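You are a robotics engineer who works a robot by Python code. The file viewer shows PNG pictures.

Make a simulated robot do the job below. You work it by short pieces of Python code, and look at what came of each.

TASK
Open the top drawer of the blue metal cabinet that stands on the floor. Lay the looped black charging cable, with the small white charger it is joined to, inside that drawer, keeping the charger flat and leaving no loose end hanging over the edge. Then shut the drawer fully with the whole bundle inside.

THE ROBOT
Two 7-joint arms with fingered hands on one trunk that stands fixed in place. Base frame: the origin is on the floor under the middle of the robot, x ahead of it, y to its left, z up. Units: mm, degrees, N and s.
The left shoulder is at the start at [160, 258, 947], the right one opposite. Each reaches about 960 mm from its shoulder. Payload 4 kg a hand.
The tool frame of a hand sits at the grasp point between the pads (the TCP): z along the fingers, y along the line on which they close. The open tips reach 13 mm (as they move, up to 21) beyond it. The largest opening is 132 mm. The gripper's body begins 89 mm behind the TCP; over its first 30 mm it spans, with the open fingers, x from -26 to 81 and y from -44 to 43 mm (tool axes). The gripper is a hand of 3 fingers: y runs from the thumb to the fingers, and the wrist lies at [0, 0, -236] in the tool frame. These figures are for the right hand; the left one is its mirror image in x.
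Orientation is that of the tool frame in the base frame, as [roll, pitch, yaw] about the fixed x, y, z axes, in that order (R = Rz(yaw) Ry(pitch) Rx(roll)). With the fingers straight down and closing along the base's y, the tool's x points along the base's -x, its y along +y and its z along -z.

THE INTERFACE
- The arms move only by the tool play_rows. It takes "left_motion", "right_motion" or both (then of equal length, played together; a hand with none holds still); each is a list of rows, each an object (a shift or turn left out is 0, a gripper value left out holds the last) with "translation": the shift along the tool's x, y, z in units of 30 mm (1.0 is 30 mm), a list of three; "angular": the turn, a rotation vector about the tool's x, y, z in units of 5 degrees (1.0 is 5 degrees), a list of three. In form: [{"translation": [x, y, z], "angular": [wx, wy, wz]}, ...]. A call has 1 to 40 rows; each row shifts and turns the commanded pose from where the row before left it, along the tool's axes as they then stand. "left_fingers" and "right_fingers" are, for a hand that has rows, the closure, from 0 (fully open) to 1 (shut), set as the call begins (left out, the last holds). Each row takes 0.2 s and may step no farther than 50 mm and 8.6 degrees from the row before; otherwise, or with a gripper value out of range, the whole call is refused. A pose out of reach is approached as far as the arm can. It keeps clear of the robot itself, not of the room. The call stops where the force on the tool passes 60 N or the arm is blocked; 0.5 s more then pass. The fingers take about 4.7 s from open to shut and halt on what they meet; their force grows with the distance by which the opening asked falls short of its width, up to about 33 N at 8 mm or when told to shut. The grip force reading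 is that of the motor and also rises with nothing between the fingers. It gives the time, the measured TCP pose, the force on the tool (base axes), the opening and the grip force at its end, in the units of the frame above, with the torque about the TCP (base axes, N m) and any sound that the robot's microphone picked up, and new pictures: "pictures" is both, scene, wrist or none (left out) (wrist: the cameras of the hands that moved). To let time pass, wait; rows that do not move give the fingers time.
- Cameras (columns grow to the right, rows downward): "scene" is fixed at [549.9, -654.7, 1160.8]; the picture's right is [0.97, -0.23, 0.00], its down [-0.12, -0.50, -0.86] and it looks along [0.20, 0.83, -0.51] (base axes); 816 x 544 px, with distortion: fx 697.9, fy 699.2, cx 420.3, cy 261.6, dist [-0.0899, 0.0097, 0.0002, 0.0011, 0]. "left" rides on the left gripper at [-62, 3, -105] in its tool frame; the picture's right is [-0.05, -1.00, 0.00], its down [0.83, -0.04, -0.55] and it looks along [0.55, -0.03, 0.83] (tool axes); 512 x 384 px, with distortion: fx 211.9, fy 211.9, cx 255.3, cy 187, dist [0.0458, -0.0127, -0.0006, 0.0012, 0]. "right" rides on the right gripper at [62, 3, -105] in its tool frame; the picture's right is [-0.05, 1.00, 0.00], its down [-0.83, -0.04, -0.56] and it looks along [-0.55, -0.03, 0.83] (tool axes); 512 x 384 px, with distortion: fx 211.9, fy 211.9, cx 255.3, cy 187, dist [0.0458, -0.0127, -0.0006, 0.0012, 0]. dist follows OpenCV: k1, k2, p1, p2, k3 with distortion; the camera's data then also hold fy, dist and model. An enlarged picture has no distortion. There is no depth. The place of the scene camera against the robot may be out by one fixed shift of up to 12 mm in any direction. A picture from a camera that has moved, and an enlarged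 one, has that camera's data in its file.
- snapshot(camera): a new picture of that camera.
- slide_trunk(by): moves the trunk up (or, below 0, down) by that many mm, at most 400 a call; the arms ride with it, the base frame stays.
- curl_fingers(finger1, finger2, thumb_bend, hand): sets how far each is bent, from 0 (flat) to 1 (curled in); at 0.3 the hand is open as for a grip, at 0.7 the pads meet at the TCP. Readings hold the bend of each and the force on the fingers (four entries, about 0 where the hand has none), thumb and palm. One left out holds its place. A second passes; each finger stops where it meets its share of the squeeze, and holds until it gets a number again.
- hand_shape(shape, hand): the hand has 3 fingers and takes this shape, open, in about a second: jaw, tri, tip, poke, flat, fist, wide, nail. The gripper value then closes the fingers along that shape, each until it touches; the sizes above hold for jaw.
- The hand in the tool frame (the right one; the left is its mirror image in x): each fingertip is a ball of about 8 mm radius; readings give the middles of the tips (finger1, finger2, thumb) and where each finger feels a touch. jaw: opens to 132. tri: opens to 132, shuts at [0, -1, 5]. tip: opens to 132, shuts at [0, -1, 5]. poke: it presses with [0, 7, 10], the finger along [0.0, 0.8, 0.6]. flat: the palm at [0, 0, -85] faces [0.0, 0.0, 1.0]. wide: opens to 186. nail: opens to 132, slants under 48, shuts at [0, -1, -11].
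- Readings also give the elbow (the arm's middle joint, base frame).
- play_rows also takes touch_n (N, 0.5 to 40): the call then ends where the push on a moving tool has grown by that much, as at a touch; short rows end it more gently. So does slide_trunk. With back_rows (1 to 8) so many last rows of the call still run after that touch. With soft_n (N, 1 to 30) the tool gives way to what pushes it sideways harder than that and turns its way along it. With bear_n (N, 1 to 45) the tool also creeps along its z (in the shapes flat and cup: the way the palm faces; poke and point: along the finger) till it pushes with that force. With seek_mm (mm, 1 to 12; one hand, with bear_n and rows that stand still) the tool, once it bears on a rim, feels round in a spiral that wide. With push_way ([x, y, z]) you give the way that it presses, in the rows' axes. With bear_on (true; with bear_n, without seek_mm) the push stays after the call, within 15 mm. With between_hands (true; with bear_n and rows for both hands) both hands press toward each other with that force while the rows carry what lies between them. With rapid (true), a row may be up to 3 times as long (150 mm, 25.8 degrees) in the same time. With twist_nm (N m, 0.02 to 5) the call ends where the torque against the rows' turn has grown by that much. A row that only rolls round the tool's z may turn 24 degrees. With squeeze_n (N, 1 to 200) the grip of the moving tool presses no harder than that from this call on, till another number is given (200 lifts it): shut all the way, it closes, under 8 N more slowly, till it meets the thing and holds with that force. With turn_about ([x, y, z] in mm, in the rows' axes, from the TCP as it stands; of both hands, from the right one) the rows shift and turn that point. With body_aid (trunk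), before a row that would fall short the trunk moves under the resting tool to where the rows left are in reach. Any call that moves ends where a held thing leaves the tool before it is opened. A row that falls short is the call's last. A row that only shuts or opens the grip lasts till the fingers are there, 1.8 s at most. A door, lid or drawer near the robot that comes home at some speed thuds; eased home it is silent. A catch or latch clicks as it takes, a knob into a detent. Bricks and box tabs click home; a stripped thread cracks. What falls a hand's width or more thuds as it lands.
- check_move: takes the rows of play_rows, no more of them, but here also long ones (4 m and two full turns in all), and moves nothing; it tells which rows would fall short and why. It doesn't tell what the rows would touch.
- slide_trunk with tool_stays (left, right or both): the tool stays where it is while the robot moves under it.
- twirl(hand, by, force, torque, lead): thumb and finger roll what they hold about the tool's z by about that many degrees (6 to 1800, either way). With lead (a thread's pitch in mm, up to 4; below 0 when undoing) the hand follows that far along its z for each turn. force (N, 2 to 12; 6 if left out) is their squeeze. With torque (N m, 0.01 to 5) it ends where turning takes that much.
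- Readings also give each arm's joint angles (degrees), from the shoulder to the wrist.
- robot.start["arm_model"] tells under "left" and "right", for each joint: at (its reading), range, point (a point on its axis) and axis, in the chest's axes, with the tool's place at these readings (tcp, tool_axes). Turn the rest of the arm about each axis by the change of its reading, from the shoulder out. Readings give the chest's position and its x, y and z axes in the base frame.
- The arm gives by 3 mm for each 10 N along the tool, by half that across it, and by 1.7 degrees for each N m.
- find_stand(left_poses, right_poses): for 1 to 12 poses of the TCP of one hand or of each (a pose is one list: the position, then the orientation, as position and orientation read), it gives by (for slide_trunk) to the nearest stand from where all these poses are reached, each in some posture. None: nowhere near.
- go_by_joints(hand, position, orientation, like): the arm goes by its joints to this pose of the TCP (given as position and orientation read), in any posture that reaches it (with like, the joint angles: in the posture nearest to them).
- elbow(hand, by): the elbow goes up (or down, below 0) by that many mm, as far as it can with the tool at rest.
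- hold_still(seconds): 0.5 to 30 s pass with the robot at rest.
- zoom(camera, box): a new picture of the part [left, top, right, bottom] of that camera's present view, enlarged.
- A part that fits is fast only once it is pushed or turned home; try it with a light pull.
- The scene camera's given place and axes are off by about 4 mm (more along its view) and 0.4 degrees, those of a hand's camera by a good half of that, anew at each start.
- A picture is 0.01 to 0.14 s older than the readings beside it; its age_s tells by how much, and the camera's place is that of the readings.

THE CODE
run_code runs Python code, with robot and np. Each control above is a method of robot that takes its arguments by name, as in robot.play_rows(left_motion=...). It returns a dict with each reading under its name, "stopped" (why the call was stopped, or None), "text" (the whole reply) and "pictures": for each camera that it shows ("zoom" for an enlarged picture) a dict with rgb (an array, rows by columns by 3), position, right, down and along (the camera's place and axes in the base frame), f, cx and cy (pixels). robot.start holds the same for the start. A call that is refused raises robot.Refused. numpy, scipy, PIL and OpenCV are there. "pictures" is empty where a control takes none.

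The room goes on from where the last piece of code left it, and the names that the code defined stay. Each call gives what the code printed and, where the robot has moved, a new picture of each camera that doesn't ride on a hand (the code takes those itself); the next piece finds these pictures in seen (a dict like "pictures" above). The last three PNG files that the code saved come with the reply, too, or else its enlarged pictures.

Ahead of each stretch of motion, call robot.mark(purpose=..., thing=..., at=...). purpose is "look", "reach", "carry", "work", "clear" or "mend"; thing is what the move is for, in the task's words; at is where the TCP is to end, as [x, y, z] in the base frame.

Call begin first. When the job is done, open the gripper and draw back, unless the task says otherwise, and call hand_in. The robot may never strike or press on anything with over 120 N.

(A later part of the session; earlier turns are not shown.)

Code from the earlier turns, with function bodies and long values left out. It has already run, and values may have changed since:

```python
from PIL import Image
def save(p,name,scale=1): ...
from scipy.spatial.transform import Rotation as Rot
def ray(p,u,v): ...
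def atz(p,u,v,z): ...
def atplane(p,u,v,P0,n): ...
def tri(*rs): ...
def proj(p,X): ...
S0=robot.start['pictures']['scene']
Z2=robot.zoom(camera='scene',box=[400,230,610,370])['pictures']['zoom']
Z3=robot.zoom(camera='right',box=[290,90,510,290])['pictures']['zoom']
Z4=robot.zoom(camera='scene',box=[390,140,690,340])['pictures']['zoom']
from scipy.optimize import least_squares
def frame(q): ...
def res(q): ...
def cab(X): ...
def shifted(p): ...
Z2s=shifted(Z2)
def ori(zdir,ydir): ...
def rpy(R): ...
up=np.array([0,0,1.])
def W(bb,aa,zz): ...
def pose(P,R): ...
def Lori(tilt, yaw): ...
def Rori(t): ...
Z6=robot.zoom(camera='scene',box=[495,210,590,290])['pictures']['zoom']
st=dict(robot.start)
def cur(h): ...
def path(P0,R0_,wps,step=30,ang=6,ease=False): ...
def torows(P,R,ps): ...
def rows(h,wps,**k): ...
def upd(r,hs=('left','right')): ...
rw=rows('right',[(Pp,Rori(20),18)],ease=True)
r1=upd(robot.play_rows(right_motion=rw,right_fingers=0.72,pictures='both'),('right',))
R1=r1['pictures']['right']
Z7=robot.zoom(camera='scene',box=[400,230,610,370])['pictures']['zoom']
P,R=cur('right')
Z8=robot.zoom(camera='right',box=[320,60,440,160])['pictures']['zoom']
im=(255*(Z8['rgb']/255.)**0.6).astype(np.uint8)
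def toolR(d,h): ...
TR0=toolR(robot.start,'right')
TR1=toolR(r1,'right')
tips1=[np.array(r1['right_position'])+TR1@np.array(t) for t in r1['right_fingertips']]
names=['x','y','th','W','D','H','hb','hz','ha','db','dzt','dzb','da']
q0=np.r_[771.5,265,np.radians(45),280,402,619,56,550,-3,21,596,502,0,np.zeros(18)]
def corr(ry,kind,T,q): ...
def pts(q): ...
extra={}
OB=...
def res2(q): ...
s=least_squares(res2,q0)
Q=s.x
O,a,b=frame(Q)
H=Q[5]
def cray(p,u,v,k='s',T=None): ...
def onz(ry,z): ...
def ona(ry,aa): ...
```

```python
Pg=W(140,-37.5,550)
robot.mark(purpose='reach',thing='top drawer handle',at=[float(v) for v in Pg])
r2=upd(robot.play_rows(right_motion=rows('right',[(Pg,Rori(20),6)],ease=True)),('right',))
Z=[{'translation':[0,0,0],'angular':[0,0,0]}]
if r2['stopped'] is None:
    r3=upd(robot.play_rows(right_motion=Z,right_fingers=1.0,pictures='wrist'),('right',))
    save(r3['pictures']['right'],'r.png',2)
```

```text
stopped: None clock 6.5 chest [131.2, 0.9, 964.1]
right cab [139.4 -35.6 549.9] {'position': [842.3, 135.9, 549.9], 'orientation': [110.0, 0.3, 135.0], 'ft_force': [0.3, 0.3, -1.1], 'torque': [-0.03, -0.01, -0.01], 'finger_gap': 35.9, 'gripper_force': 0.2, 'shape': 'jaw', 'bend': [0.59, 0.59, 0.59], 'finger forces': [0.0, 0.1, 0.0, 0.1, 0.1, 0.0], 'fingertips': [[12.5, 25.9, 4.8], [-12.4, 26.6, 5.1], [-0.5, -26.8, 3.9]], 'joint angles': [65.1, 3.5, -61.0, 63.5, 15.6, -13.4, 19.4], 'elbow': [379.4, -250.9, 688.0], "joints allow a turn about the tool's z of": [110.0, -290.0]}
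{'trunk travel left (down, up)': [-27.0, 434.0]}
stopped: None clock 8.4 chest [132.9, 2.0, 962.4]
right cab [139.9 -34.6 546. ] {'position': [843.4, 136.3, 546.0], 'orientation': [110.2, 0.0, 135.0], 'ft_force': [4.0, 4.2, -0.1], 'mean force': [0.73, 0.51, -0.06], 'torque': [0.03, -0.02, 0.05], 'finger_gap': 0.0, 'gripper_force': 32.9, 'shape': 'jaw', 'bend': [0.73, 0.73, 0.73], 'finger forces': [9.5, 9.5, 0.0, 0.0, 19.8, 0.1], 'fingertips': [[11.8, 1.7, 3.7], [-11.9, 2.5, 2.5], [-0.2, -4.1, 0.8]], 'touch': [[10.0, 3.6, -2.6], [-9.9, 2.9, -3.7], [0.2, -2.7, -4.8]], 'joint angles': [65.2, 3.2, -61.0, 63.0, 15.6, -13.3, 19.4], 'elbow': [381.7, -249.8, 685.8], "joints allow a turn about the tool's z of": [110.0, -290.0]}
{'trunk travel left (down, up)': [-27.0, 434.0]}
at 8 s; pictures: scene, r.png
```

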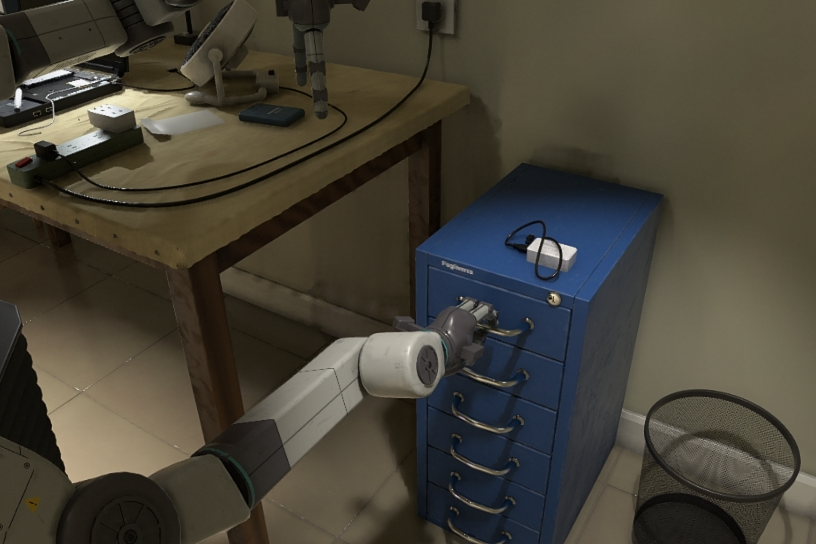

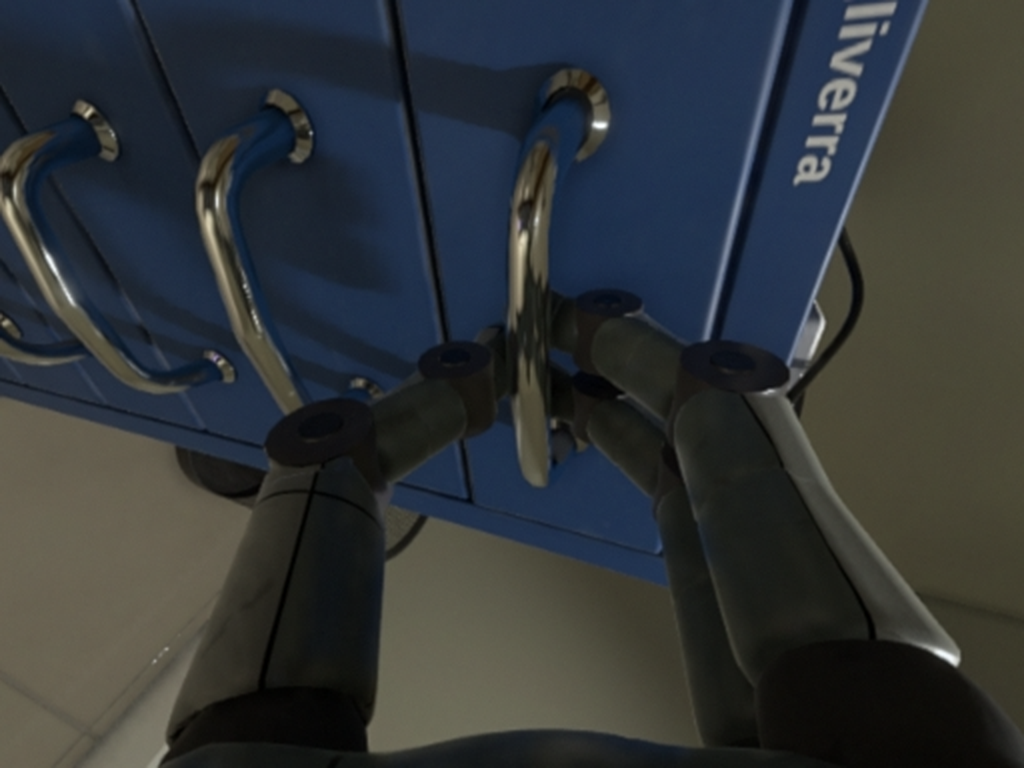

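```python
P,R=cur('right');Pshut=P.copy()
robot.mark(purpose='work',thing='top drawer',at=[float(v) for v in P-a*240])
r4=upd(robot.play_rows(right_motion=rows('right',[(P-a*20,R,4)]),touch_n=25),('right',))
if r4['stopped'] is None:
    P,R=cur('right')
    r5=upd(robot.play_rows(right_motion=rows('right',[(P-a*220,R,18)],ease=True),soft_n=8,pictures='both'),('right',))
    save(r5['pictures']['right'],'r.png',2)
```

```text
stopped: None clock 9.7 chest [132.5, 1.5, 962.6]
right cab [139.8 -55.5 546.1] {'position': [828.5, 121.6, 546.1], 'orientation': [110.3, 0.0, 135.0], 'ft_force': [3.1, 1.7, -0.7], 'torque': [0.03, -0.04, 0.0], 'finger_gap': 0.0, 'gripper_force': 32.8, 'shape': 'jaw', 'bend': [0.74, 0.74, 0.73], 'finger forces': [0.1, 0.1, 0.1, 0.0, 0.0, 0.0], 'fingertips': [[11.9, 0.3, 1.8], [-12.1, -0.1, 2.4], [0.0, -3.0, 0.4]], 'joint angles': [62.3, 6.3, -60.0, 68.7, 13.9, -14.9, 19.9], 'elbow': [367.9, -270.9, 675.4], "joints allow a turn about the tool's z of": [110.0, -300.0]}
{'trunk travel left (down, up)': [-27.0, 434.0]}
stopped: None clock 13.7 chest [131.2, 1.0, 963.9]
right cab [ 139.8 -276.8  545.5] {'position': [672.1, -34.9, 545.5], 'orientation': [110.2, -0.1, 135.0], 'ft_force': [3.5, 1.5, -1.3], 'torque': [0.0, -0.06, -0.01], 'finger_gap': 0.0, 'gripper_force': 33.4, 'shape': 'jaw', 'bend': [0.74, 0.74, 0.74], 'finger forces': [0.0, 0.1, 0.1, 0.0, 26.2, 0.1], 'fingertips': [[11.9, 0.3, 1.8], [-12.1, -0.1, 2.4], [0.5, -2.0, 0.7]], 'touch': [None, None, [-0.9, -2.6, -2.7]], 'joint angles': [35.7, 35.6, -50.6, 108.8, 6.2, -17.0, 23.7], 'elbow': [222.9, -433.4, 662.4], "joints allow a turn about the tool's z of": [150.0, -330.0]}
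{'trunk travel left (down, up)': [-27.0, 434.0]}
at 14 s; pictures: scene, r.png
```

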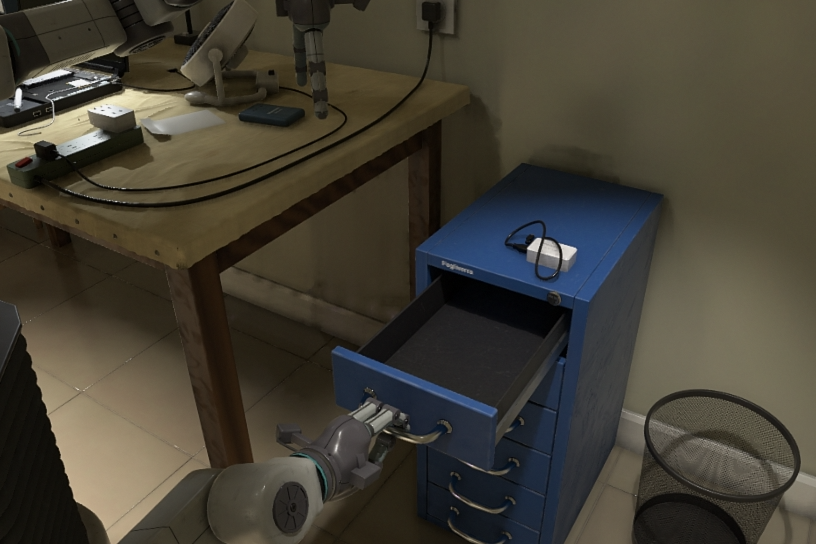

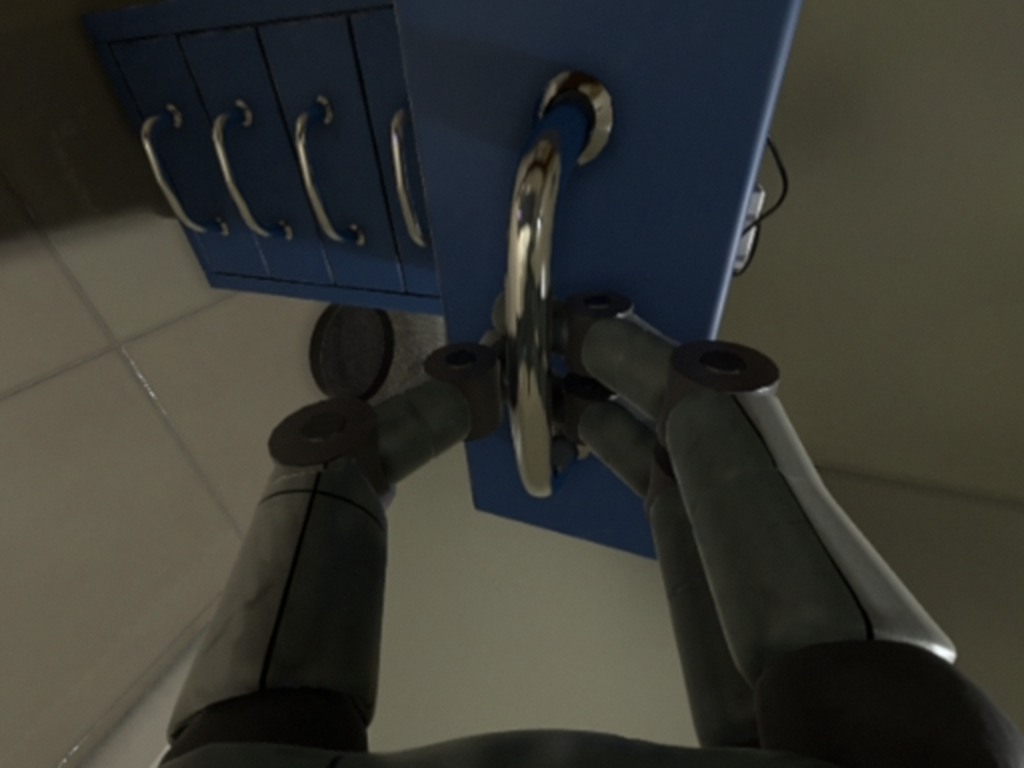

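```python
def show(p,name,g=0.6,sc=2):
    im=(255*(p['rgb']/255.)**g).astype(np.uint8);Image.fromarray(im).resize((int(im.shape[1]*sc),int(im.shape[0]*sc)),Image.LANCZOS).save(name)
Z9=robot.zoom(camera='scene',box=[320,250,620,470])['pictures']['zoom'];show(Z9,'z9.png')
Z10=robot.zoom(camera='right',box=[330,60,430,150])['pictures']['zoom'];show(Z10,'z10.png');TR5=toolR(st,'right')
# charger corners in Z6 (2x picture)
for n,uv in dict(FLb=(593,690),FRb=(1150,842),BRb=(1266,700)).items(): print(n,cab(onz(cray(Z6,uv[0]/2,uv[1]/2),H)))
for h in (19,21,23):
    print(h,[cab(onz(cray(Z6,uv[0]/2,uv[1]/2),H+h)) for uv in [(598,530),(1162,688),(1290,530),(745,378)]])
print('FL top',[ (cab(X),e) for X,e in [tri(cray(Z6,606/2,528/2),cray(Z8,430/2,548/2,'r',TR1))]])
```

```text
FLb [161.3  54.7 619.9]
FRb [226.1  56.7 619.9]
BRb [226.2  92.1 619.9]
19 [array([159.3,  56.8, 638.9]), array([225.1,  57.1, 638.9]), array([224.8,  97.1, 638.9]), array([159.4,  97.7, 638.9])]
21 [array([160.6,  53.5, 640.9]), array([226.1,  53.8, 640.9]), array([225.8,  93.6, 640.9]), array([160.7,  94.2, 640.9])]
23 [array([161.9,  50.2, 642.9]), array([227.2,  50.5, 642.9]), array([226.8,  90.2, 642.9]), array([162. ,  90.8, 642.9])]
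FL top [(array([161.9,  54.3, 640.1]), [1.0, 1.0])]
at 14 s; pictures: z9.png, z10.png
```

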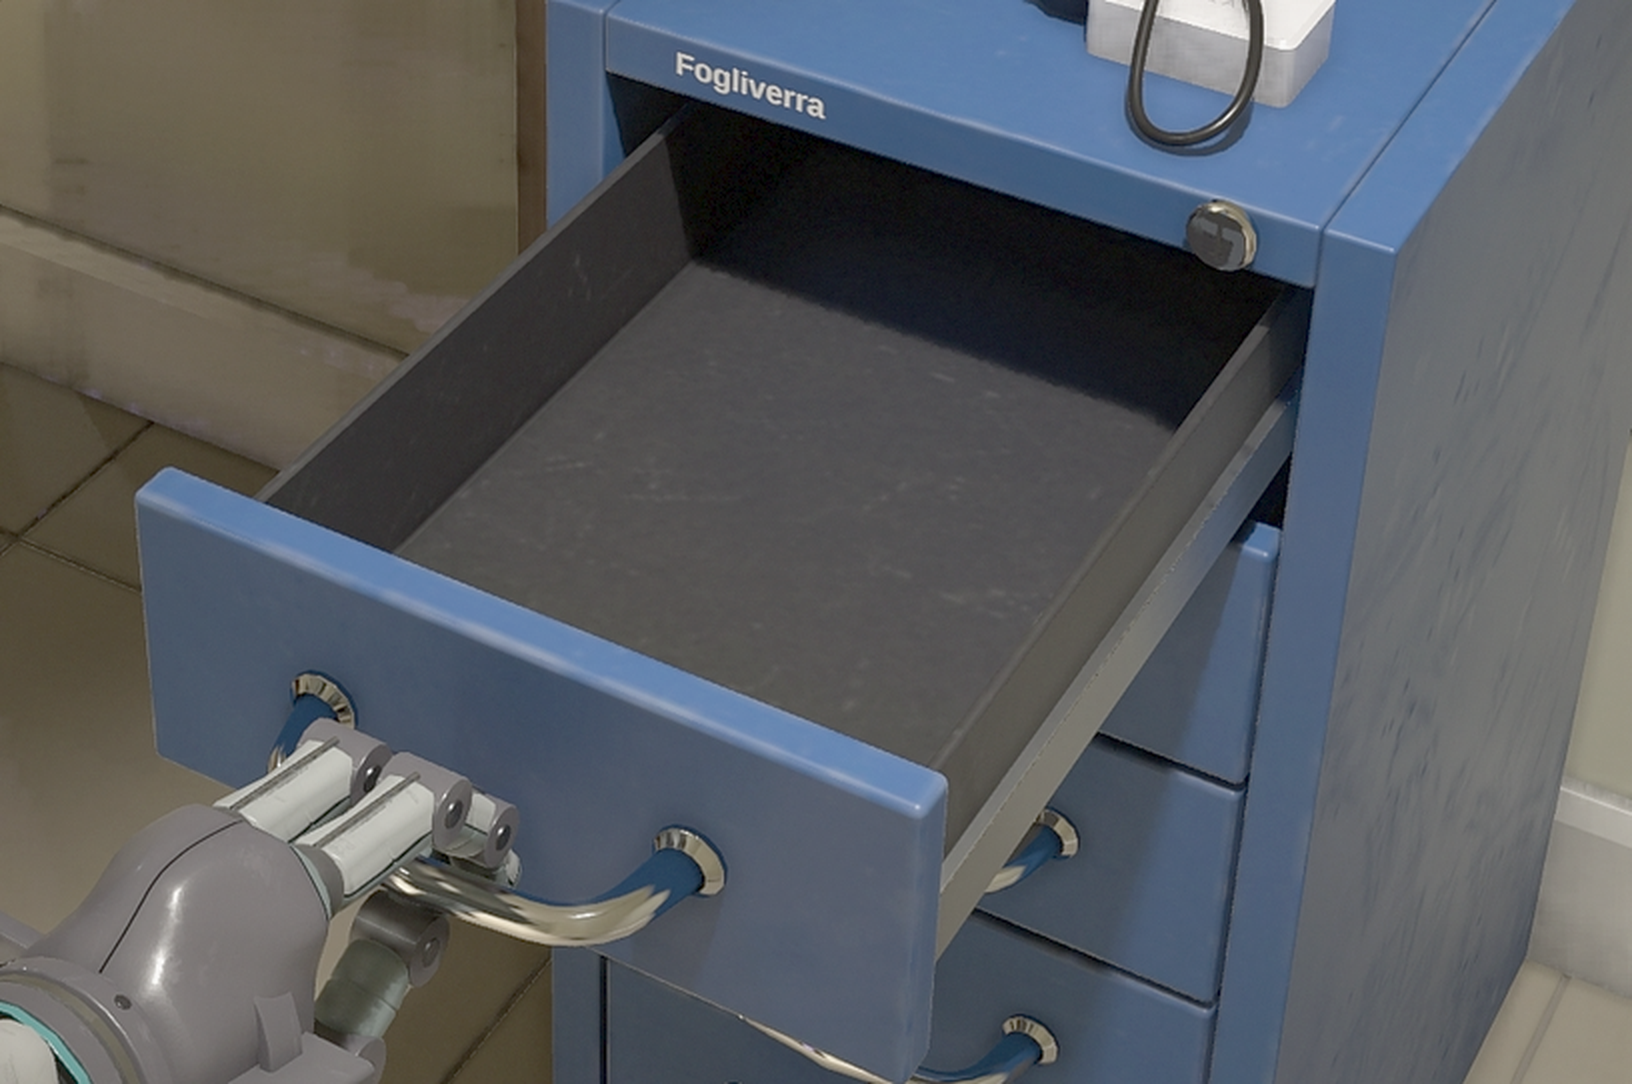

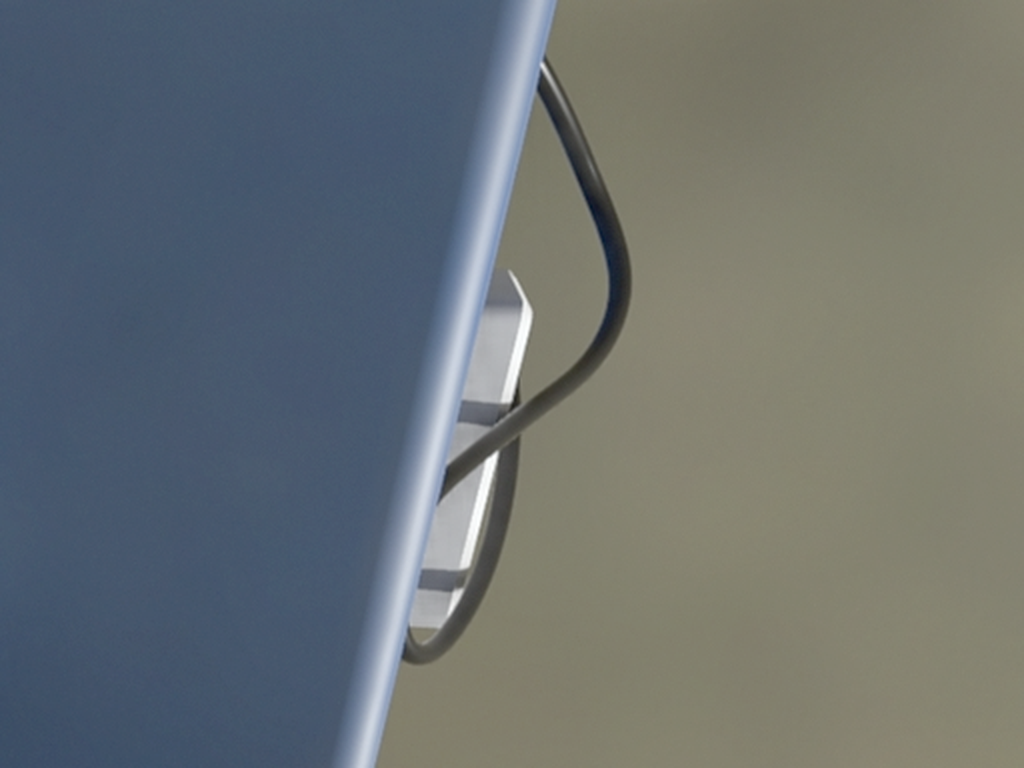

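```python
def dense(pl,n=30):
    pl=np.array(pl,float)/2
    return np.concatenate([np.linspace(pl[i],pl[i+1],n) for i in range(len(pl)-1)])
c10a=dense([(543,68),(570,130),(598,205),(617,255),(620,295),(605,345),(575,380),(520,420),(445,483)])
c10b=dense([(410,645),(425,658),(460,618),(487,560),(505,490),(512,440),(517,390)])
s1=[(345,385),(400,320),(500,255),(600,205),(700,168),(770,157),(820,190),(840,260),(825,380),(785,500),(755,620),(733,740),(732,830)]
s2=[(960,890),(1020,825),(1055,730),(1065,630),(1045,520),(990,440),(930,393),(870,380)]
for ss,cc in((s1,c10a),(s2,c10b)):
    rs=[cray(Z10,*c,'r',TR5) for c in cc]
    for uv in ss:
        r0=cray(Z6,uv[0]/2,uv[1]/2)
        d=[abs((r0[0]-o)@np.cross(r0[1],w))/np.linalg.norm(np.cross(r0[1],w)) for o,w in rs]
        i=int(np.argmin(d));print(uv,cc[i]*2,cab(tri(r0,rs[i])[0]),round(d[i],1))
for uv in [(830,930),(315,460),(610,445),(625,400),(670,350),(685,338)]: print(uv,cab(onz(cray(Z6,uv[0]/2,uv[1]/2),H+3)),cab(onz(cray(Z6,uv[0]/2,uv[1]/2),H+9)))
print('front top',[cab(onz(cray(Z9,u/2,v/2),596.3)) for u,v in [(136,495),(168,467),(925,815),(947,778)]])
for zz in (565,570,575,580):
    print(zz,[cab(onz(cray(Z9,u/2,v/2),zz)) for u,v in [(266,503),(668,135),(932,768),(1258,322)]])
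for zz in (505,510,515,520):
    print(zz,[cab(onz(cray(Z9,u/2,v/2),zz)) for u,v in [(397,550),(693,262)]])
```

```text
(345, 385) [543.  68.] [120.7  76.4 635.5] 3.0
(400, 320) [543.  68.] [121.6  90.  637.4] 4.2
(500, 255) [543.  68.] [124.4 109.1 639. ] 1.7
(600, 205) [554.2  93.7] [131.1 120.3 643.1] 0.0
(700, 168) [578.7 153.3] [142.6 121.2 650.7] 0.0
(770, 157) [598. 205.] [152.3 117.7 656.4] 0.0
(820, 190) [618.6 275.7] [163.8 103.7 661.6] 0.0
(840, 260) [610.2 327.8] [171.6  91.1 660.6] 0.1
(825, 380) [580.2 374. ] [177.3  74.6 654.6] 0.1
(785, 500) [544.7 402.1] [179.5  59.7 647.3] 0.0
(755, 620) [504.5 433. ] [182.4  46.3 639.6] 0.0
(733, 740) [463.1 467.8] [186.1  33.4 632.2] 0.1
(732, 830) [445. 483.] [188.5  25.6 627.5] 4.0
(960, 890) [426.2 656.6] [218.5  18.  631.9] 0.0
(1020, 825) [434.7 647. ] [220.4  29.3 634.5] 0.1
(1055, 730) [458.8 619.4] [218.8  42.  639.3] 0.0
(1065, 630) [479.6 576. ] [214.   56.  643.2] 0.1
(1045, 520) [500.  509.3] [204.8  72.5 646.1] 0.1
(990, 440) [512.2 438.3] [193.3  85.2 646.8] 0.1
(930, 393) [517. 390.] [184.2  91.2 646.6] 1.2
(870, 380) [517. 390.] [180.8  85.9 647.5] 6.5
(830, 930) [205.   17.2 622.9] [208.3   8.  628.9]
(315, 460) [114.5  81.  622.9] [118.8  71.1 628.9]
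(610, 445) [142.2 102.2 622.9] [146.1  92.1 628.9]
(625, 400) [139.3 113.  622.9] [143.3 102.8 628.9]
(670, 350) [138.9 127.  622.9] [142.9 116.6 628.9]
(685, 338) [139.2 130.7 622.9] [143.2 120.3 628.9]
front top [array([  25.2, -251.1,  596.3]), array([  25.1, -237.1,  596.3]), array([ 257.1, -250.2,  596.3]), array([ 256.1, -236.2,  596.3])]
565 [array([  32.3, -204.4,  565. ]), array([ 31.9,  21.5, 565. ]), array([ 238.1, -203.4,  565. ]), array([236.3,  23. , 565. ])]
570 [array([  36.2, -209.4,  570. ]), array([ 35.8,  14.5, 570. ]), array([ 240.2, -208.5,  570. ]), array([238.4,  16.1, 570. ])]
575 [array([  40.1, -214.5,  575. ]), array([ 39.7,   7.6, 575. ]), array([ 242.4, -213.5,  575. ]), array([240.6,   9.1, 575. ])]
580 [array([  43.9, -219.5,  580. ]), array([ 43.6,   0.7, 580. ]), array([ 244.5, -218.5,  580. ]), array([242.7,   2.2, 580. ])]
505 [array([  32.8, -141.9,  505. ]), array([ 33.1,  38.7, 505. ])]
510 [array([  36.3, -146.9,  510. ]), array([ 36.6,  32.3, 510. ])]
515 [array([  39.8, -152. ,  515. ]), array([ 40.1,  25.8, 515. ])]
520 [array([  43.3, -157. ,  520. ]), array([ 43.6,  19.4, 520. ])]
at 14 s; pictures: none, as the robot has not moved
```

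```python
AM=robot.start['arm_model']
def fk(h,qd,chest=None):
    m=AM[h];Rr=np.eye(3);t=np.zeros(3);ps=[];ax=[]
    for i in range(7):
        p=np.array(m['point'][i]);w=np.array(m['axis'][i]);w=w/np.linalg.norm(w)
        ps.append(Rr@p+t);ax.append(Rr@w)
        Ri=Rot.from_rotvec(w*np.radians(qd[i]-m['at'][i])).as_matrix()
        t=Rr@(p-Ri@p)+t;Rr=Rr@Ri
    C=np.array(st['chest axes']).T;c=np.array(st['chest position'])
    return c+C@(Rr@np.array(m['tcp'])+t),C@Rr@np.array(m['tool_axes']).T,np.array([c+C@p for p in ps]),np.array([C@w for w in ax])
P,R,ps,ax=fk('right',st['right_joint angles']);print(P,rpy(R),ps[3],st['right_position'],st['right_elbow'])
def ik(h,qd,P1,R1,wt=np.ones(7),it=30):
    qd=np.array(qd,float);rg=np.array(AM[h]['range'])
    for _ in range(it):
        P,R,ps,ax=fk(h,qd)
        e=np.r_[(P1-P)/1000,0.3*Rot.from_matrix(R1@R.T).as_rotvec()]
        if np.linalg.norm(e)<1e-4:break
        J=np.stack([np.r_[np.cross(ax[i],P-ps[i])/1000,0.3*ax[i]] for i in range(7)],1)*wt
        qd=np.clip(qd+np.degrees(wt*(J.T@np.linalg.solve(J@J.T+1e-4*np.eye(6),e))),rg[:,0],rg[:,1])
    return qd,np.linalg.norm(e)*1000
qq=robot.start['right_joint angles']
for P1,R1_ in path(np.array(robot.start['right_position']),TR0,[(np.array(r1['right_position']),TR1,30)]): qq,e=ik('right',qq,P1,R1_)
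print(qq,r1['right_joint angles'],fk('right',qq)[2][3],r1['right_elbow'])
qq=r3['right_joint angles']
for P1,R1_ in path(np.array(r3['right_position']),TR1,[(np.array(r5['right_position']),TR5,30)]): qq,e=ik('right',qq,P1,R1_)
print(qq,r5['right_joint angles'],fk('right',qq)[2][3],r5['right_elbow'])
for tilt,yaw in [(34,20),(36,20),(37,15),(40,10),(42,10),(45,5)]:
    Rg=Lori(tilt,yaw);Pgr=W(190,73,639)
    wps=[(Pgr-Rg[:,2]*60+up*20,Rg,12),(Pgr,Rg,5)]
    qq=st['left_joint angles']
    for P1,R1_ in path(*cur('left'),wps): qq,e=ik('left',qq,P1,R1_)
    print(tilt,yaw,qq,round(e,1),[cab(p) for p in fk('left',qq)[2][3:]])
    print('   ',robot.check_move(left_motion=rows('left',wps))['text'])
```

```text
[668.7 -34.2 551.6] [np.float64(109.93456732280622), np.float64(0.1698606584506773), np.float64(134.93474374900015)] [ 222.1 -435.5  662.9] [672.1, -34.9, 545.5] [222.9, -433.4, 662.4]
[ 57.8  12.  -56.8  80.7  15.2 -20.   17.5] [58.4, 13.2, -58.5, 81.8, 11.7, -19.9, 22.3] [ 346.3 -302.5  665. ] [349.3, -307.4, 667.1]
[ 36.6  35.7 -51.4 107.5   6.3 -16.2  24.4] [35.7, 35.6, -50.6, 108.8, 6.2, -17.0, 23.7] [ 226.3 -435.8  664. ] [222.9, -433.4, 662.4]
34 20 [ 98.1  21.7 -72.4  57.2  64.1 -55.   99.8] 0.0 [array([-278.6, -141.8,  848.6]), array([-168.5,  -88.2,  834.7]), array([ 65.8,  27.8, 834.9]), array([ 94.8,  38.3, 789.4])]
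    every row is in reach
left fingertips at the last pose, as now bent (base frame): [[997.0, 238.0, 644.0], [979.0, 247.0, 631.0], [925.0, 107.0, 638.0]]
36 20 [ 97.1  23.1 -72.3  59.6  62.8 -53.  101.1] 0.0 [array([-287.4, -139. ,  844.1]), array([-176.5,  -87. ,  829.7]), array([ 59.5,  25.5, 830.2]), array([ 89.9,  36.5, 785.7])]
    every row is in reach
left fingertips at the last pose, as now bent (base frame): [[997.0, 239.0, 644.0], [979.0, 247.0, 630.0], [924.0, 108.0, 638.0]]
37 15 [ 96.7  23.4 -70.5  58.7  66.6 -52.2  92.8] 0.0 [array([-289.4, -138.4,  843. ]), array([-179.8,  -83.4,  829.6]), array([ 52.6,  36.2, 827.7]), array([ 84.6,  44.7, 783.8])]
    every row is in reach
left fingertips at the last pose, as now bent (base frame): [[1002.0, 235.0, 645.0], [986.0, 244.0, 630.0], [919.0, 111.0, 638.0]]
40 10 [ 95.5  24.6 -68.3  59.   70.5 -49.9  84.4] 0.0 [array([-297.1, -136.5,  838.3]), array([-188.9,  -78.9,  825.3]), array([ 40.4,  46.6, 820. ]), array([ 75.3,  52.7, 777.9])]
    every row is in reach
left fingertips at the last pose, as now bent (base frame): [[1007.0, 230.0, 645.0], [992.0, 241.0, 630.0], [913.0, 114.0, 638.0]]
42 10 [ 94.5  25.7 -68.1  60.8  70.1 -47.6  84.8] 0.0 [array([-304.7, -134.7,  834.2]), array([-196. ,  -78.1,  820.6]), array([ 34.3,  45.5, 814.6]), array([ 70.6,  51.9, 773.8])]
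    every row is in reach
left fingertips at the last pose, as now bent (base frame): [[1007.0, 230.0, 646.0], [992.0, 240.0, 630.0], [913.0, 113.0, 638.0]]
45 5 [ 93.5  26.1 -65.4  59.5  75.9 -46.3  74.3] 0.0 [array([-308.2, -134.7,  830.6]), array([-201.7,  -73.9,  817.6]), array([ 23.5,  58.4, 806.1]), array([ 62.3,  61.8, 767.3])]
    every row is in reach
left fingertips at the last pose, as now bent (base frame): [[1011.0, 226.0, 646.0], [998.0, 237.0, 630.0], [908.0, 117.0, 638.0]]
at 14 s; pictures: scene
```

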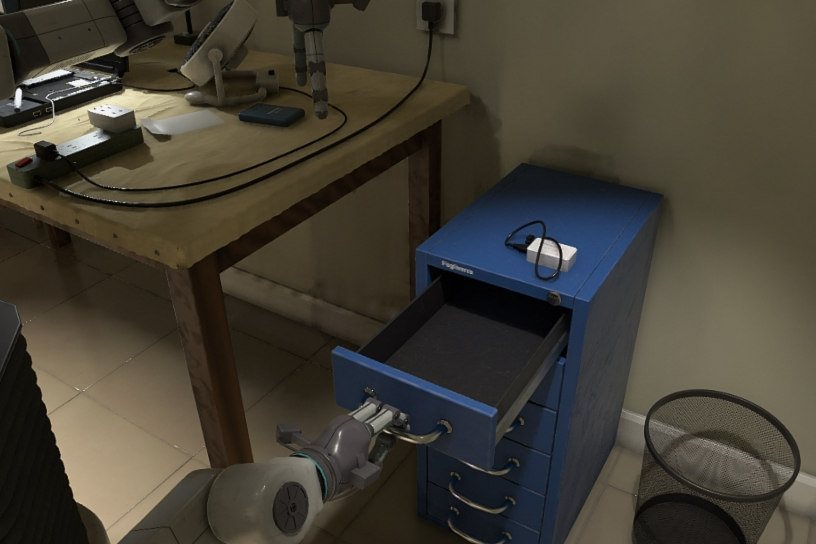

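```python
for e4 in (2,15,25,35,45,55,60):
    qq=np.array([96.7,23.4,-70.5,e4,66.6,-52.2,92.8]);P,R,ps,ax=fk('left',qq);print(e4,np.linalg.norm(ps[5]-ps[1]).round(1),end='; ')
print(cab(ps[1]))
for tilt,yaw in [(30,20),(28,20),(34,15),(32,15),(30,15),(36,10),(34,10),(40,5),(37,5),(45,0),(42,0)]:
    Rg=Lori(tilt,yaw);Pgr=W(194,74,635)
    wps=[(Pgr-Rg[:,2]*60+up*20,Rg,12),(Pgr,Rg,5)]
    print(tilt,yaw,np.linalg.norm(Pgr-Rg[:,2]*236-ps[1]).round(1),robot.check_move(left_motion=rows('left',wps))['text'].split('left fingertips')[0])
Z11=robot.zoom(camera='scene',box=[0,0,420,280])['pictures']['zoom'];show(Z11,'z11.png',0.7,1.5)
```

```text
2 716.9; 15 724.5; 25 724.0; 35 718.0; 45 706.6; 55 689.8; 60 679.5; [-430.  -431.1  947.3]
30 20 700.6 every row is in reach

28 20 706.6 every row is in reach

34 15 694.2 every row is in reach

32 15 699.5 every row is in reach

30 15 705.0 every row is in reach

36 10 695.4 every row is in reach

34 10 700.1 every row is in reach

40 5 694.9 every row is in reach

37 5 700.7 every row is in reach

45 0 696.6 every row is in reach

42 0 700.8 every row is in reach
at 14 s; pictures: scene, z11.png
```

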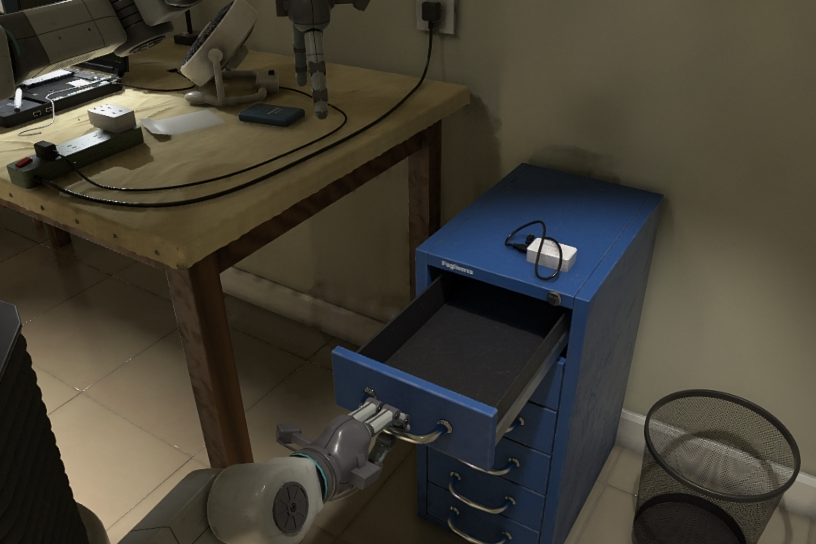

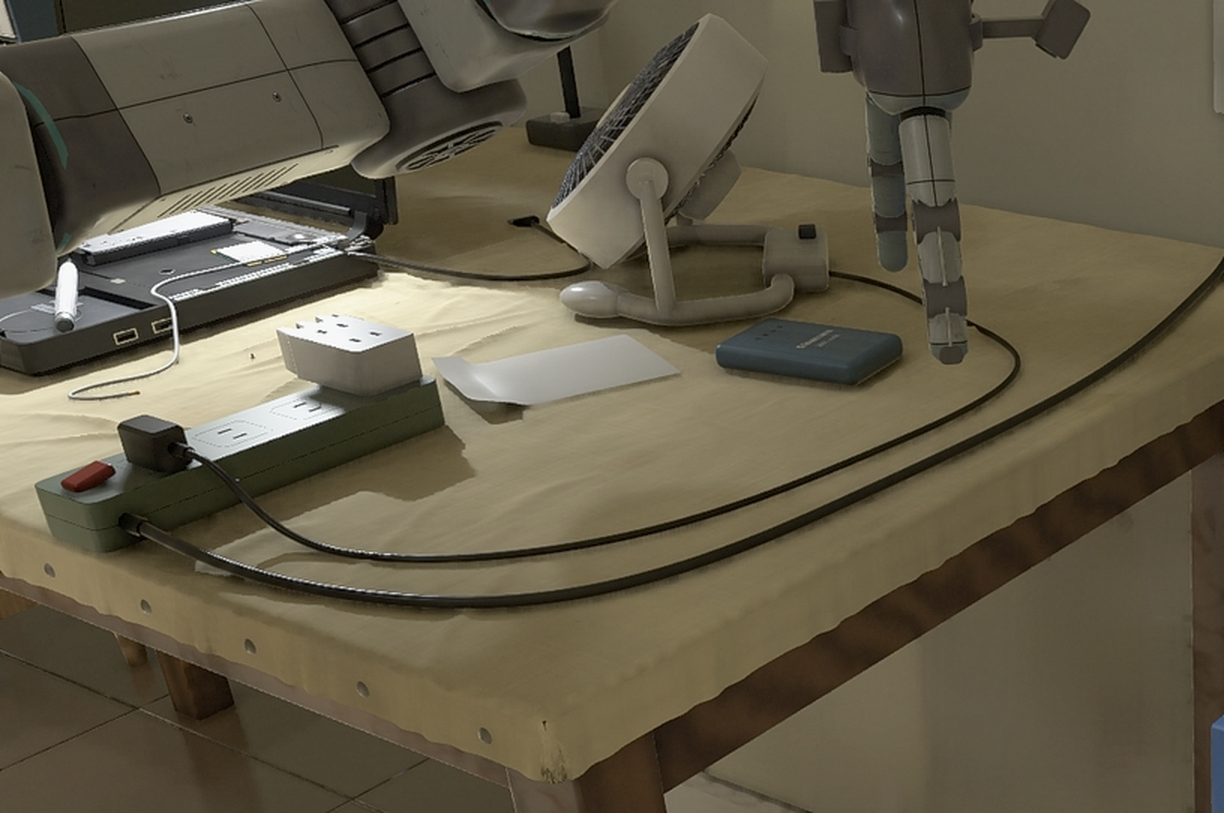

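```python
def nullmove(h,qd,dz):
    P0,R0_,ps,_=fk(h,qd);z1=ps[3][2]+dz;qd=np.array(qd,float)
    for _ in range(400):
        P,R,ps,ax=fk(h,qd)
        if abs(ps[3][2]-z1)<2:break
        J=np.stack([np.r_[np.cross(ax[i],P-ps[i])/1000,0.3*ax[i]] for i in range(7)],1)
        n=np.linalg.svd(J)[2][-1]
        g=fk(h,qd+n*.1)[2][3][2]-ps[3][2]
        qd,e=ik(h,qd+n*np.sign(g)*np.sign(z1-ps[3][2]),P0,R0_)
    return qd
def tabclear(qd):
    ps=[cab(p) for p in fk('left',qd)[2]];pl=[ps[1],ps[3],ps[4],ps[5],ps[6],cab(fk('left',qd)[0])]
    X=np.concatenate([np.linspace(pl[i],pl[i+1],20) for i in range(len(pl)-1)])
    d=np.stack([np.maximum(X[:,0]+105,0),np.maximum(-345-X[:,1],0),np.maximum(X[:,2]-762,0)],1)
    return np.linalg.norm(d,axis=1).min().round()
Rg=Lori(31,12);Pgr=W(193,73,639);Ppre=Pgr-Rg[:,2]*45+up*45
qq=st['left_joint angles']
for P1,R1_ in path(*cur('left'),[(Ppre,Rg,20)]): qq,e=ik('left',qq,P1,R1_)
qpre0=qq.copy();print(qq,cab(fk('left',qq)[2][3]))
for ze in (950,1000,1030,1050):
    qp=nullmove('left',qpre0,ze-fk('left',qpre0)[2][3][2]);print('PRE',qp,cab(fk('left',qp)[2][3]),tabclear(qp))
    qq=qp
    for P1,R1_ in path(Ppre,Rg,[(Pgr,Rg,5)]): qq,e=ik('left',qq,P1,R1_)
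    print('  grasp',qq,e.round(1),cab(fk('left',qq)[2][3]),tabclear(qq));qg=qq
    for yw,bb in ((12,165),(45,160),(70,155),(95,145)):
        qq=qg;Rp=Lori(31,yw)
        for P1,R1_ in path(Pgr,Rg,[(Pgr+up*60,Rg,5),(W(bb,-105,690),Rp,15),(W(bb,-105,533),Rp,10)]): qq,e=ik('left',qq,P1,R1_)
        print('  place',yw,qq,e.round(1),cab(fk('left',qq)[2][3]),cab(fk('left',qq)[2][5]),tabclear(qq))
```

```text
[104.   25.3 -68.5  62.1  71.7 -66.8  90.3] [-291.9 -125.6  884.4]
PRE [118.   27.6 -95.1  62.7  91.4 -55.1  92.5] [-298.2 -116.5  948. ] 173.0
  grasp [110.7  19.1 -95.1  48.7  92.2 -49.4  86. ] 0.0 [-254.9 -141.3  906.1] 113.0
  place 12 [ 105.5   28.7 -108.7   86.3   57.7  -39.7  132.7] 0.0 [-312.2 -119.7  873.5] [  46.  -130.3  735.6] 23.0
  place 45 [ 101.    23.5 -104.9   85.6   42.3  -59.5  172. ] 0.1 [-287.9 -137.1  848.7] [  74.  -191.   735.6] 17.0
  place 70 [ 74.7   9.6 -66.7  73.9  15.4 -84.9 172. ] 0.1 [-267.2 -228.7  726.2] [ 113.4 -219.3  735.6] 0.0
  place 95 [ 64.6 -17.3 -28.6  53.4 -26.  -89.6 172. ] 0.9 [-195.8 -360.2  709.6] [ 155.6 -226.2  735.6] 0.0
PRE [ 129.1   24.2 -116.2   61.9  110.   -45.9   89.9] [-285.8 -126.4  999.3] 196.0
  grasp [ 118.6   16.5 -114.    47.7  110.8  -42.7   83.5] 0.0 [-242.6 -146.2  941.5] 135.0
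  place 12 [ 123.7   19.8 -137.    86.9   63.5  -22.2  149.4] 0.0 [-265.3 -132.7  960.7] [  46.  -130.3  735.6] 63.0
  place 45 [ 101.    23.5 -104.9   85.6   42.3  -59.5  172. ] 0.1 [-287.9 -137.1  848.7] [  74.  -191.   735.6] 17.0
  place 70 [ 74.7   9.6 -66.7  73.9  15.4 -84.9 172. ] 0.1 [-267.2 -228.7  726.2] [ 113.4 -219.3  735.6] 0.0
  place 95 [ 64.6 -17.3 -28.6  53.4 -26.  -89.6 172. ] 0.9 [-195.8 -360.2  709.6] [ 155.6 -226.2  735.6] 0.0
PRE [ 135.2   19.5 -129.4   60.3  125.4  -40.8   84.8] [-268.8 -141.7 1028.7] 202.0
  grasp [ 122.7   13.1 -125.8   45.8  125.2  -39.4   79.2] 0.0 [-228.8 -156.   960.6] 147.0
  place 12 [ 128.1   15.3 -145.4   86.8   62.5  -16.   157.2] 0.0 [-246.6 -145.8  983.9] [  46.  -130.3  735.6] 74.0
  place 45 [ 101.    23.5 -104.9   85.6   42.3  -59.5  172. ] 0.1 [-287.9 -137.1  848.7] [  74.  -191.   735.6] 17.0
  place 70 [ 156.3  -23.  -147.    88.5  150.4  -12.3  172. ] 320.8 [-145.1 -356.2 1119.3] [ 131.8 -320.9  858.5] 204.0
  place 95 [ 156.5  -23.  -147.    81.4  161.2  -24.9  172. ] 341.7 [-145.3 -356.4 1119.8] [ 151.5 -307.1  886. ] 204.0
PRE [ 139.1   14.  -140.9   57.6  142.2  -37.9   77.3] [-248.2 -160.8 1048.6] 204.0
  grasp [ 125.5    9.  -136.8   43.   140.7  -37.6   73.2] 0.0 [-212.8 -169.3  972.8] 157.0
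  place 12 [ 128.1   15.3 -145.4   86.8   62.5  -16.   157.2] 0.0 [-246.6 -145.8  983.9] [  46.  -130.3  735.6] 74.0
  place 45 [ 101.    23.5 -104.9   85.6   42.3  -59.5  172. ] 0.1 [-287.9 -137.1  848.7] [  74.  -191.   735.6] 17.0
  place 70 [ 156.3  -23.  -147.    88.5  150.4  -12.3  172. ] 320.8 [-145.1 -356.2 1119.3] [ 131.8 -320.9  858.5] 204.0
  place 95 [ 156.5  -23.  -147.    81.4  161.2  -24.9  172. ] 341.7 [-145.3 -356.4 1119.8] [ 151.5 -307.1  886. ] 204.0
at 14 s; pictures: none, as the robot has not moved
```

```python
Rg=Lori(30,14);Pgr=W(192,73,639);Ppre=Pgr-Rg[:,2]*45+up*50
qq=st['left_joint angles']
for P1,R1_ in path(*cur('left'),[(Ppre,Rg,20)]): qq,e=ik('left',qq,P1,R1_)
qp=nullmove('left',qq,1020-fk('left',qq)[2][3][2]);print(qp)
for t in np.linspace(0,1,7):
    qd=np.array(st['left_joint angles'])*(1-t)+qp*t;P,R,ps,_=fk('left',qd);print(cab(P),np.array(rpy(R)),cab(ps[3]),tabclear(qd))
qq=qp
for P1,R1_ in path(Ppre,Rg,[(Pgr,Rg,5)]): qq,e=ik('left',qq,P1,R1_)
qg=qq;print('grasp',qg,tabclear(qg))
for yw in (0,14,25):
  for bb,aa in ((180,-115),(180,-90),(180,-135)):
        qq=qg;Rp=Lori(30,yw)
        for P1,R1_ in path(Pgr,Rg,[(Pgr+up*60,Rg,5),(W(bb,aa,690),Rp,15),(W(bb,aa,533),Rp,10)]): qq,e=ik('left',qq,P1,R1_)
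        print('  place',yw,aa,qq,e.round(1),cab(fk('left',qq)[2][3]),cab(fk('left',qq)[2][5]),tabclear(qq))
```

```text
[ 133.1   21.5 -123.3   61.3  116.4  -44.4   90.9]
[-118.2  -79.1  873.8] [-180.     0.2 -179.8] [-466.5  -92.   945.6] 112.0
[-49.4 -91.6 831.2] [-171.6   -1.9  171.9] [-430.4  -90.1  952.4] 89.0
[ 11.1 -95.8 789.7] [-165.3   -0.5  166.2] [-395.4  -92.1  961.9] 119.0
[ 63.  -84.6 751.2] [-162.3    3.9  162.7] [-362.   -97.9  973.7] 162.0
[106.4 -53.4 721.5] [-163.1   10.9  160.2] [-330.7 -107.3  987.4] 190.0
[141.6  -1.1 709.8] [-168.6   20.   156.5] [-301.9 -119.8 1002.6] 197.0
[170.2  67.5 728. ] [180.  30. 149.] [-275.8 -135.4 1018.8] 200.0
grasp [ 121.1   14.5 -120.8   47.1  116.5  -41.4   85.1] 144.0
  place 0 -115 [ 128.1   11.9 -142.9   82.3   95.   -14.4  117.1] 0.0 [-229.5 -157.8  985.2] [  61.8 -115.   737.7] 91.0
  place 0 -90 [ 125.    14.7 -137.7   78.   101.1  -18.6  105.8] 0.0 [-240.1 -148.6  968.7] [ 61.8 -90.  737.7] 84.0
  place 0 -135 [ 130.3    9.5 -146.9   85.3   87.1  -11.   128.8] 0.0 [-220.4 -166.6  997.1] [  61.9 -135.   737.7] 95.0
  place 14 -115 [ 128.8   10.7 -146.7   84.8   67.5  -16.5  158.4] 0.0 [-225.2 -161.5  988.6] [  65.4 -143.6  737.7] 90.0
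  place 14 -90 [ 128.4   10.7 -147.    81.7   76.2  -15.3  149.2] 0.1 [-225.1 -161.2  986.1] [  65.4 -118.6  737.7] 90.0
  place 14 -135 [ 129.    10.5 -146.3   87.    62.2  -17.9  164.2] 0.0 [-224.2 -162.5  990. ] [  65.4 -163.6  737.7] 90.0
  place 25 -115 [ 127.    11.3 -143.2   85.3   61.4  -25.3  172. ] 0.1 [-226.  -159.5  978.7] [  72.9 -164.9  737.7] 89.0
  place 25 -90 [ 128.2    9.6 -147.    82.3   66.5  -21.   169. ] 0.1 [-220.1 -164.8  985. ] [  73.  -139.9  737.7] 93.0
  place 25 -135 [ 124.5   13.5 -138.1   87.3   57.8  -30.3  172. ] 0.1 [-234.1 -152.5  965.8] [  72.9 -184.9  737.7] 82.0
at 14 s; pictures: none, as the robot has not moved
```

```python
robot.mark(purpose='reach',thing='white charger with its black cable',at=[float(v) for v in Pgr])
r6=upd(robot.go_by_joints(hand='left',position=[float(v) for v in Ppre],orientation=[float(v) for v in rpy(Rg)],like=[float(v) for v in qp]))
L1=robot.snapshot(camera='left')['pictures']['left'];TL1=toolR(st,'left');show(L1,'l.png',0.8)
c=proj(L1,W(175,74,635))[0];print(c)
ZL1=robot.zoom(camera='left',box=[int(c[0]-100),int(c[1]-75),int(c[0]+100),int(c[1]+75)])['pictures']['zoom'];show(ZL1,'zl.png',0.7)
```

```text
stopped: None clock 16.7 chest [132.7, 0.1, 963.7]
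left cab [170.4  67.3 729.6] {'position': [937.0, 186.8, 729.6], 'orientation': [-179.9, 29.9, 149.1], 'ft_force': [0.5, 0.4, -0.3], 'torque': [0.01, 0.0, 0.0], 'finger_gap': 131.6, 'gripper_force': 0.1, 'shape': 'jaw', 'bend': [0.3, 0.3, 0.3], 'finger forces': [0.0, 0.0, 0.0, 0.0, 0.1, 0.1], 'fingertips': [[-12.5, 74.1, 5.2], [12.1, 74.0, 5.6], [-0.1, -75.3, 3.4]], 'joint angles': [133.3, 24.1, -120.8, 64.9, 112.0, -45.2, 93.7], 'elbow': [473.7, 371.8, 1020.2]}
right cab [ 138.8 -277.2  545.4] {'position': [671.1, -34.5, 545.4], 'orientation': [110.1, 0.1, 135.0], 'ft_force': [3.7, 1.4, -1.9], 'torque': [0.08, -0.05, 0.02], 'finger_gap': 0.0, 'gripper_force': 33.2, 'shape': 'jaw', 'bend': [0.74, 0.74, 0.74], 'finger forces': [0.0, 0.0, 0.0, 0.0, 27.1, 0.0], 'fingertips': [[11.9, 0.3, 1.8], [-12.1, -0.1, 2.4], [0.0, -2.6, 0.8]], 'touch': [None, None, [-0.3, -1.8, -2.5]], 'joint angles': [35.4, 35.6, -50.5, 109.0, 5.9, -16.9, 23.6], 'elbow': [223.7, -436.2, 662.0]}
{'trunk travel left (down, up)': [-27.0, 434.0]}
[248.3 168.9]
at 17 s; pictures: scene, l.png, zl.png
```

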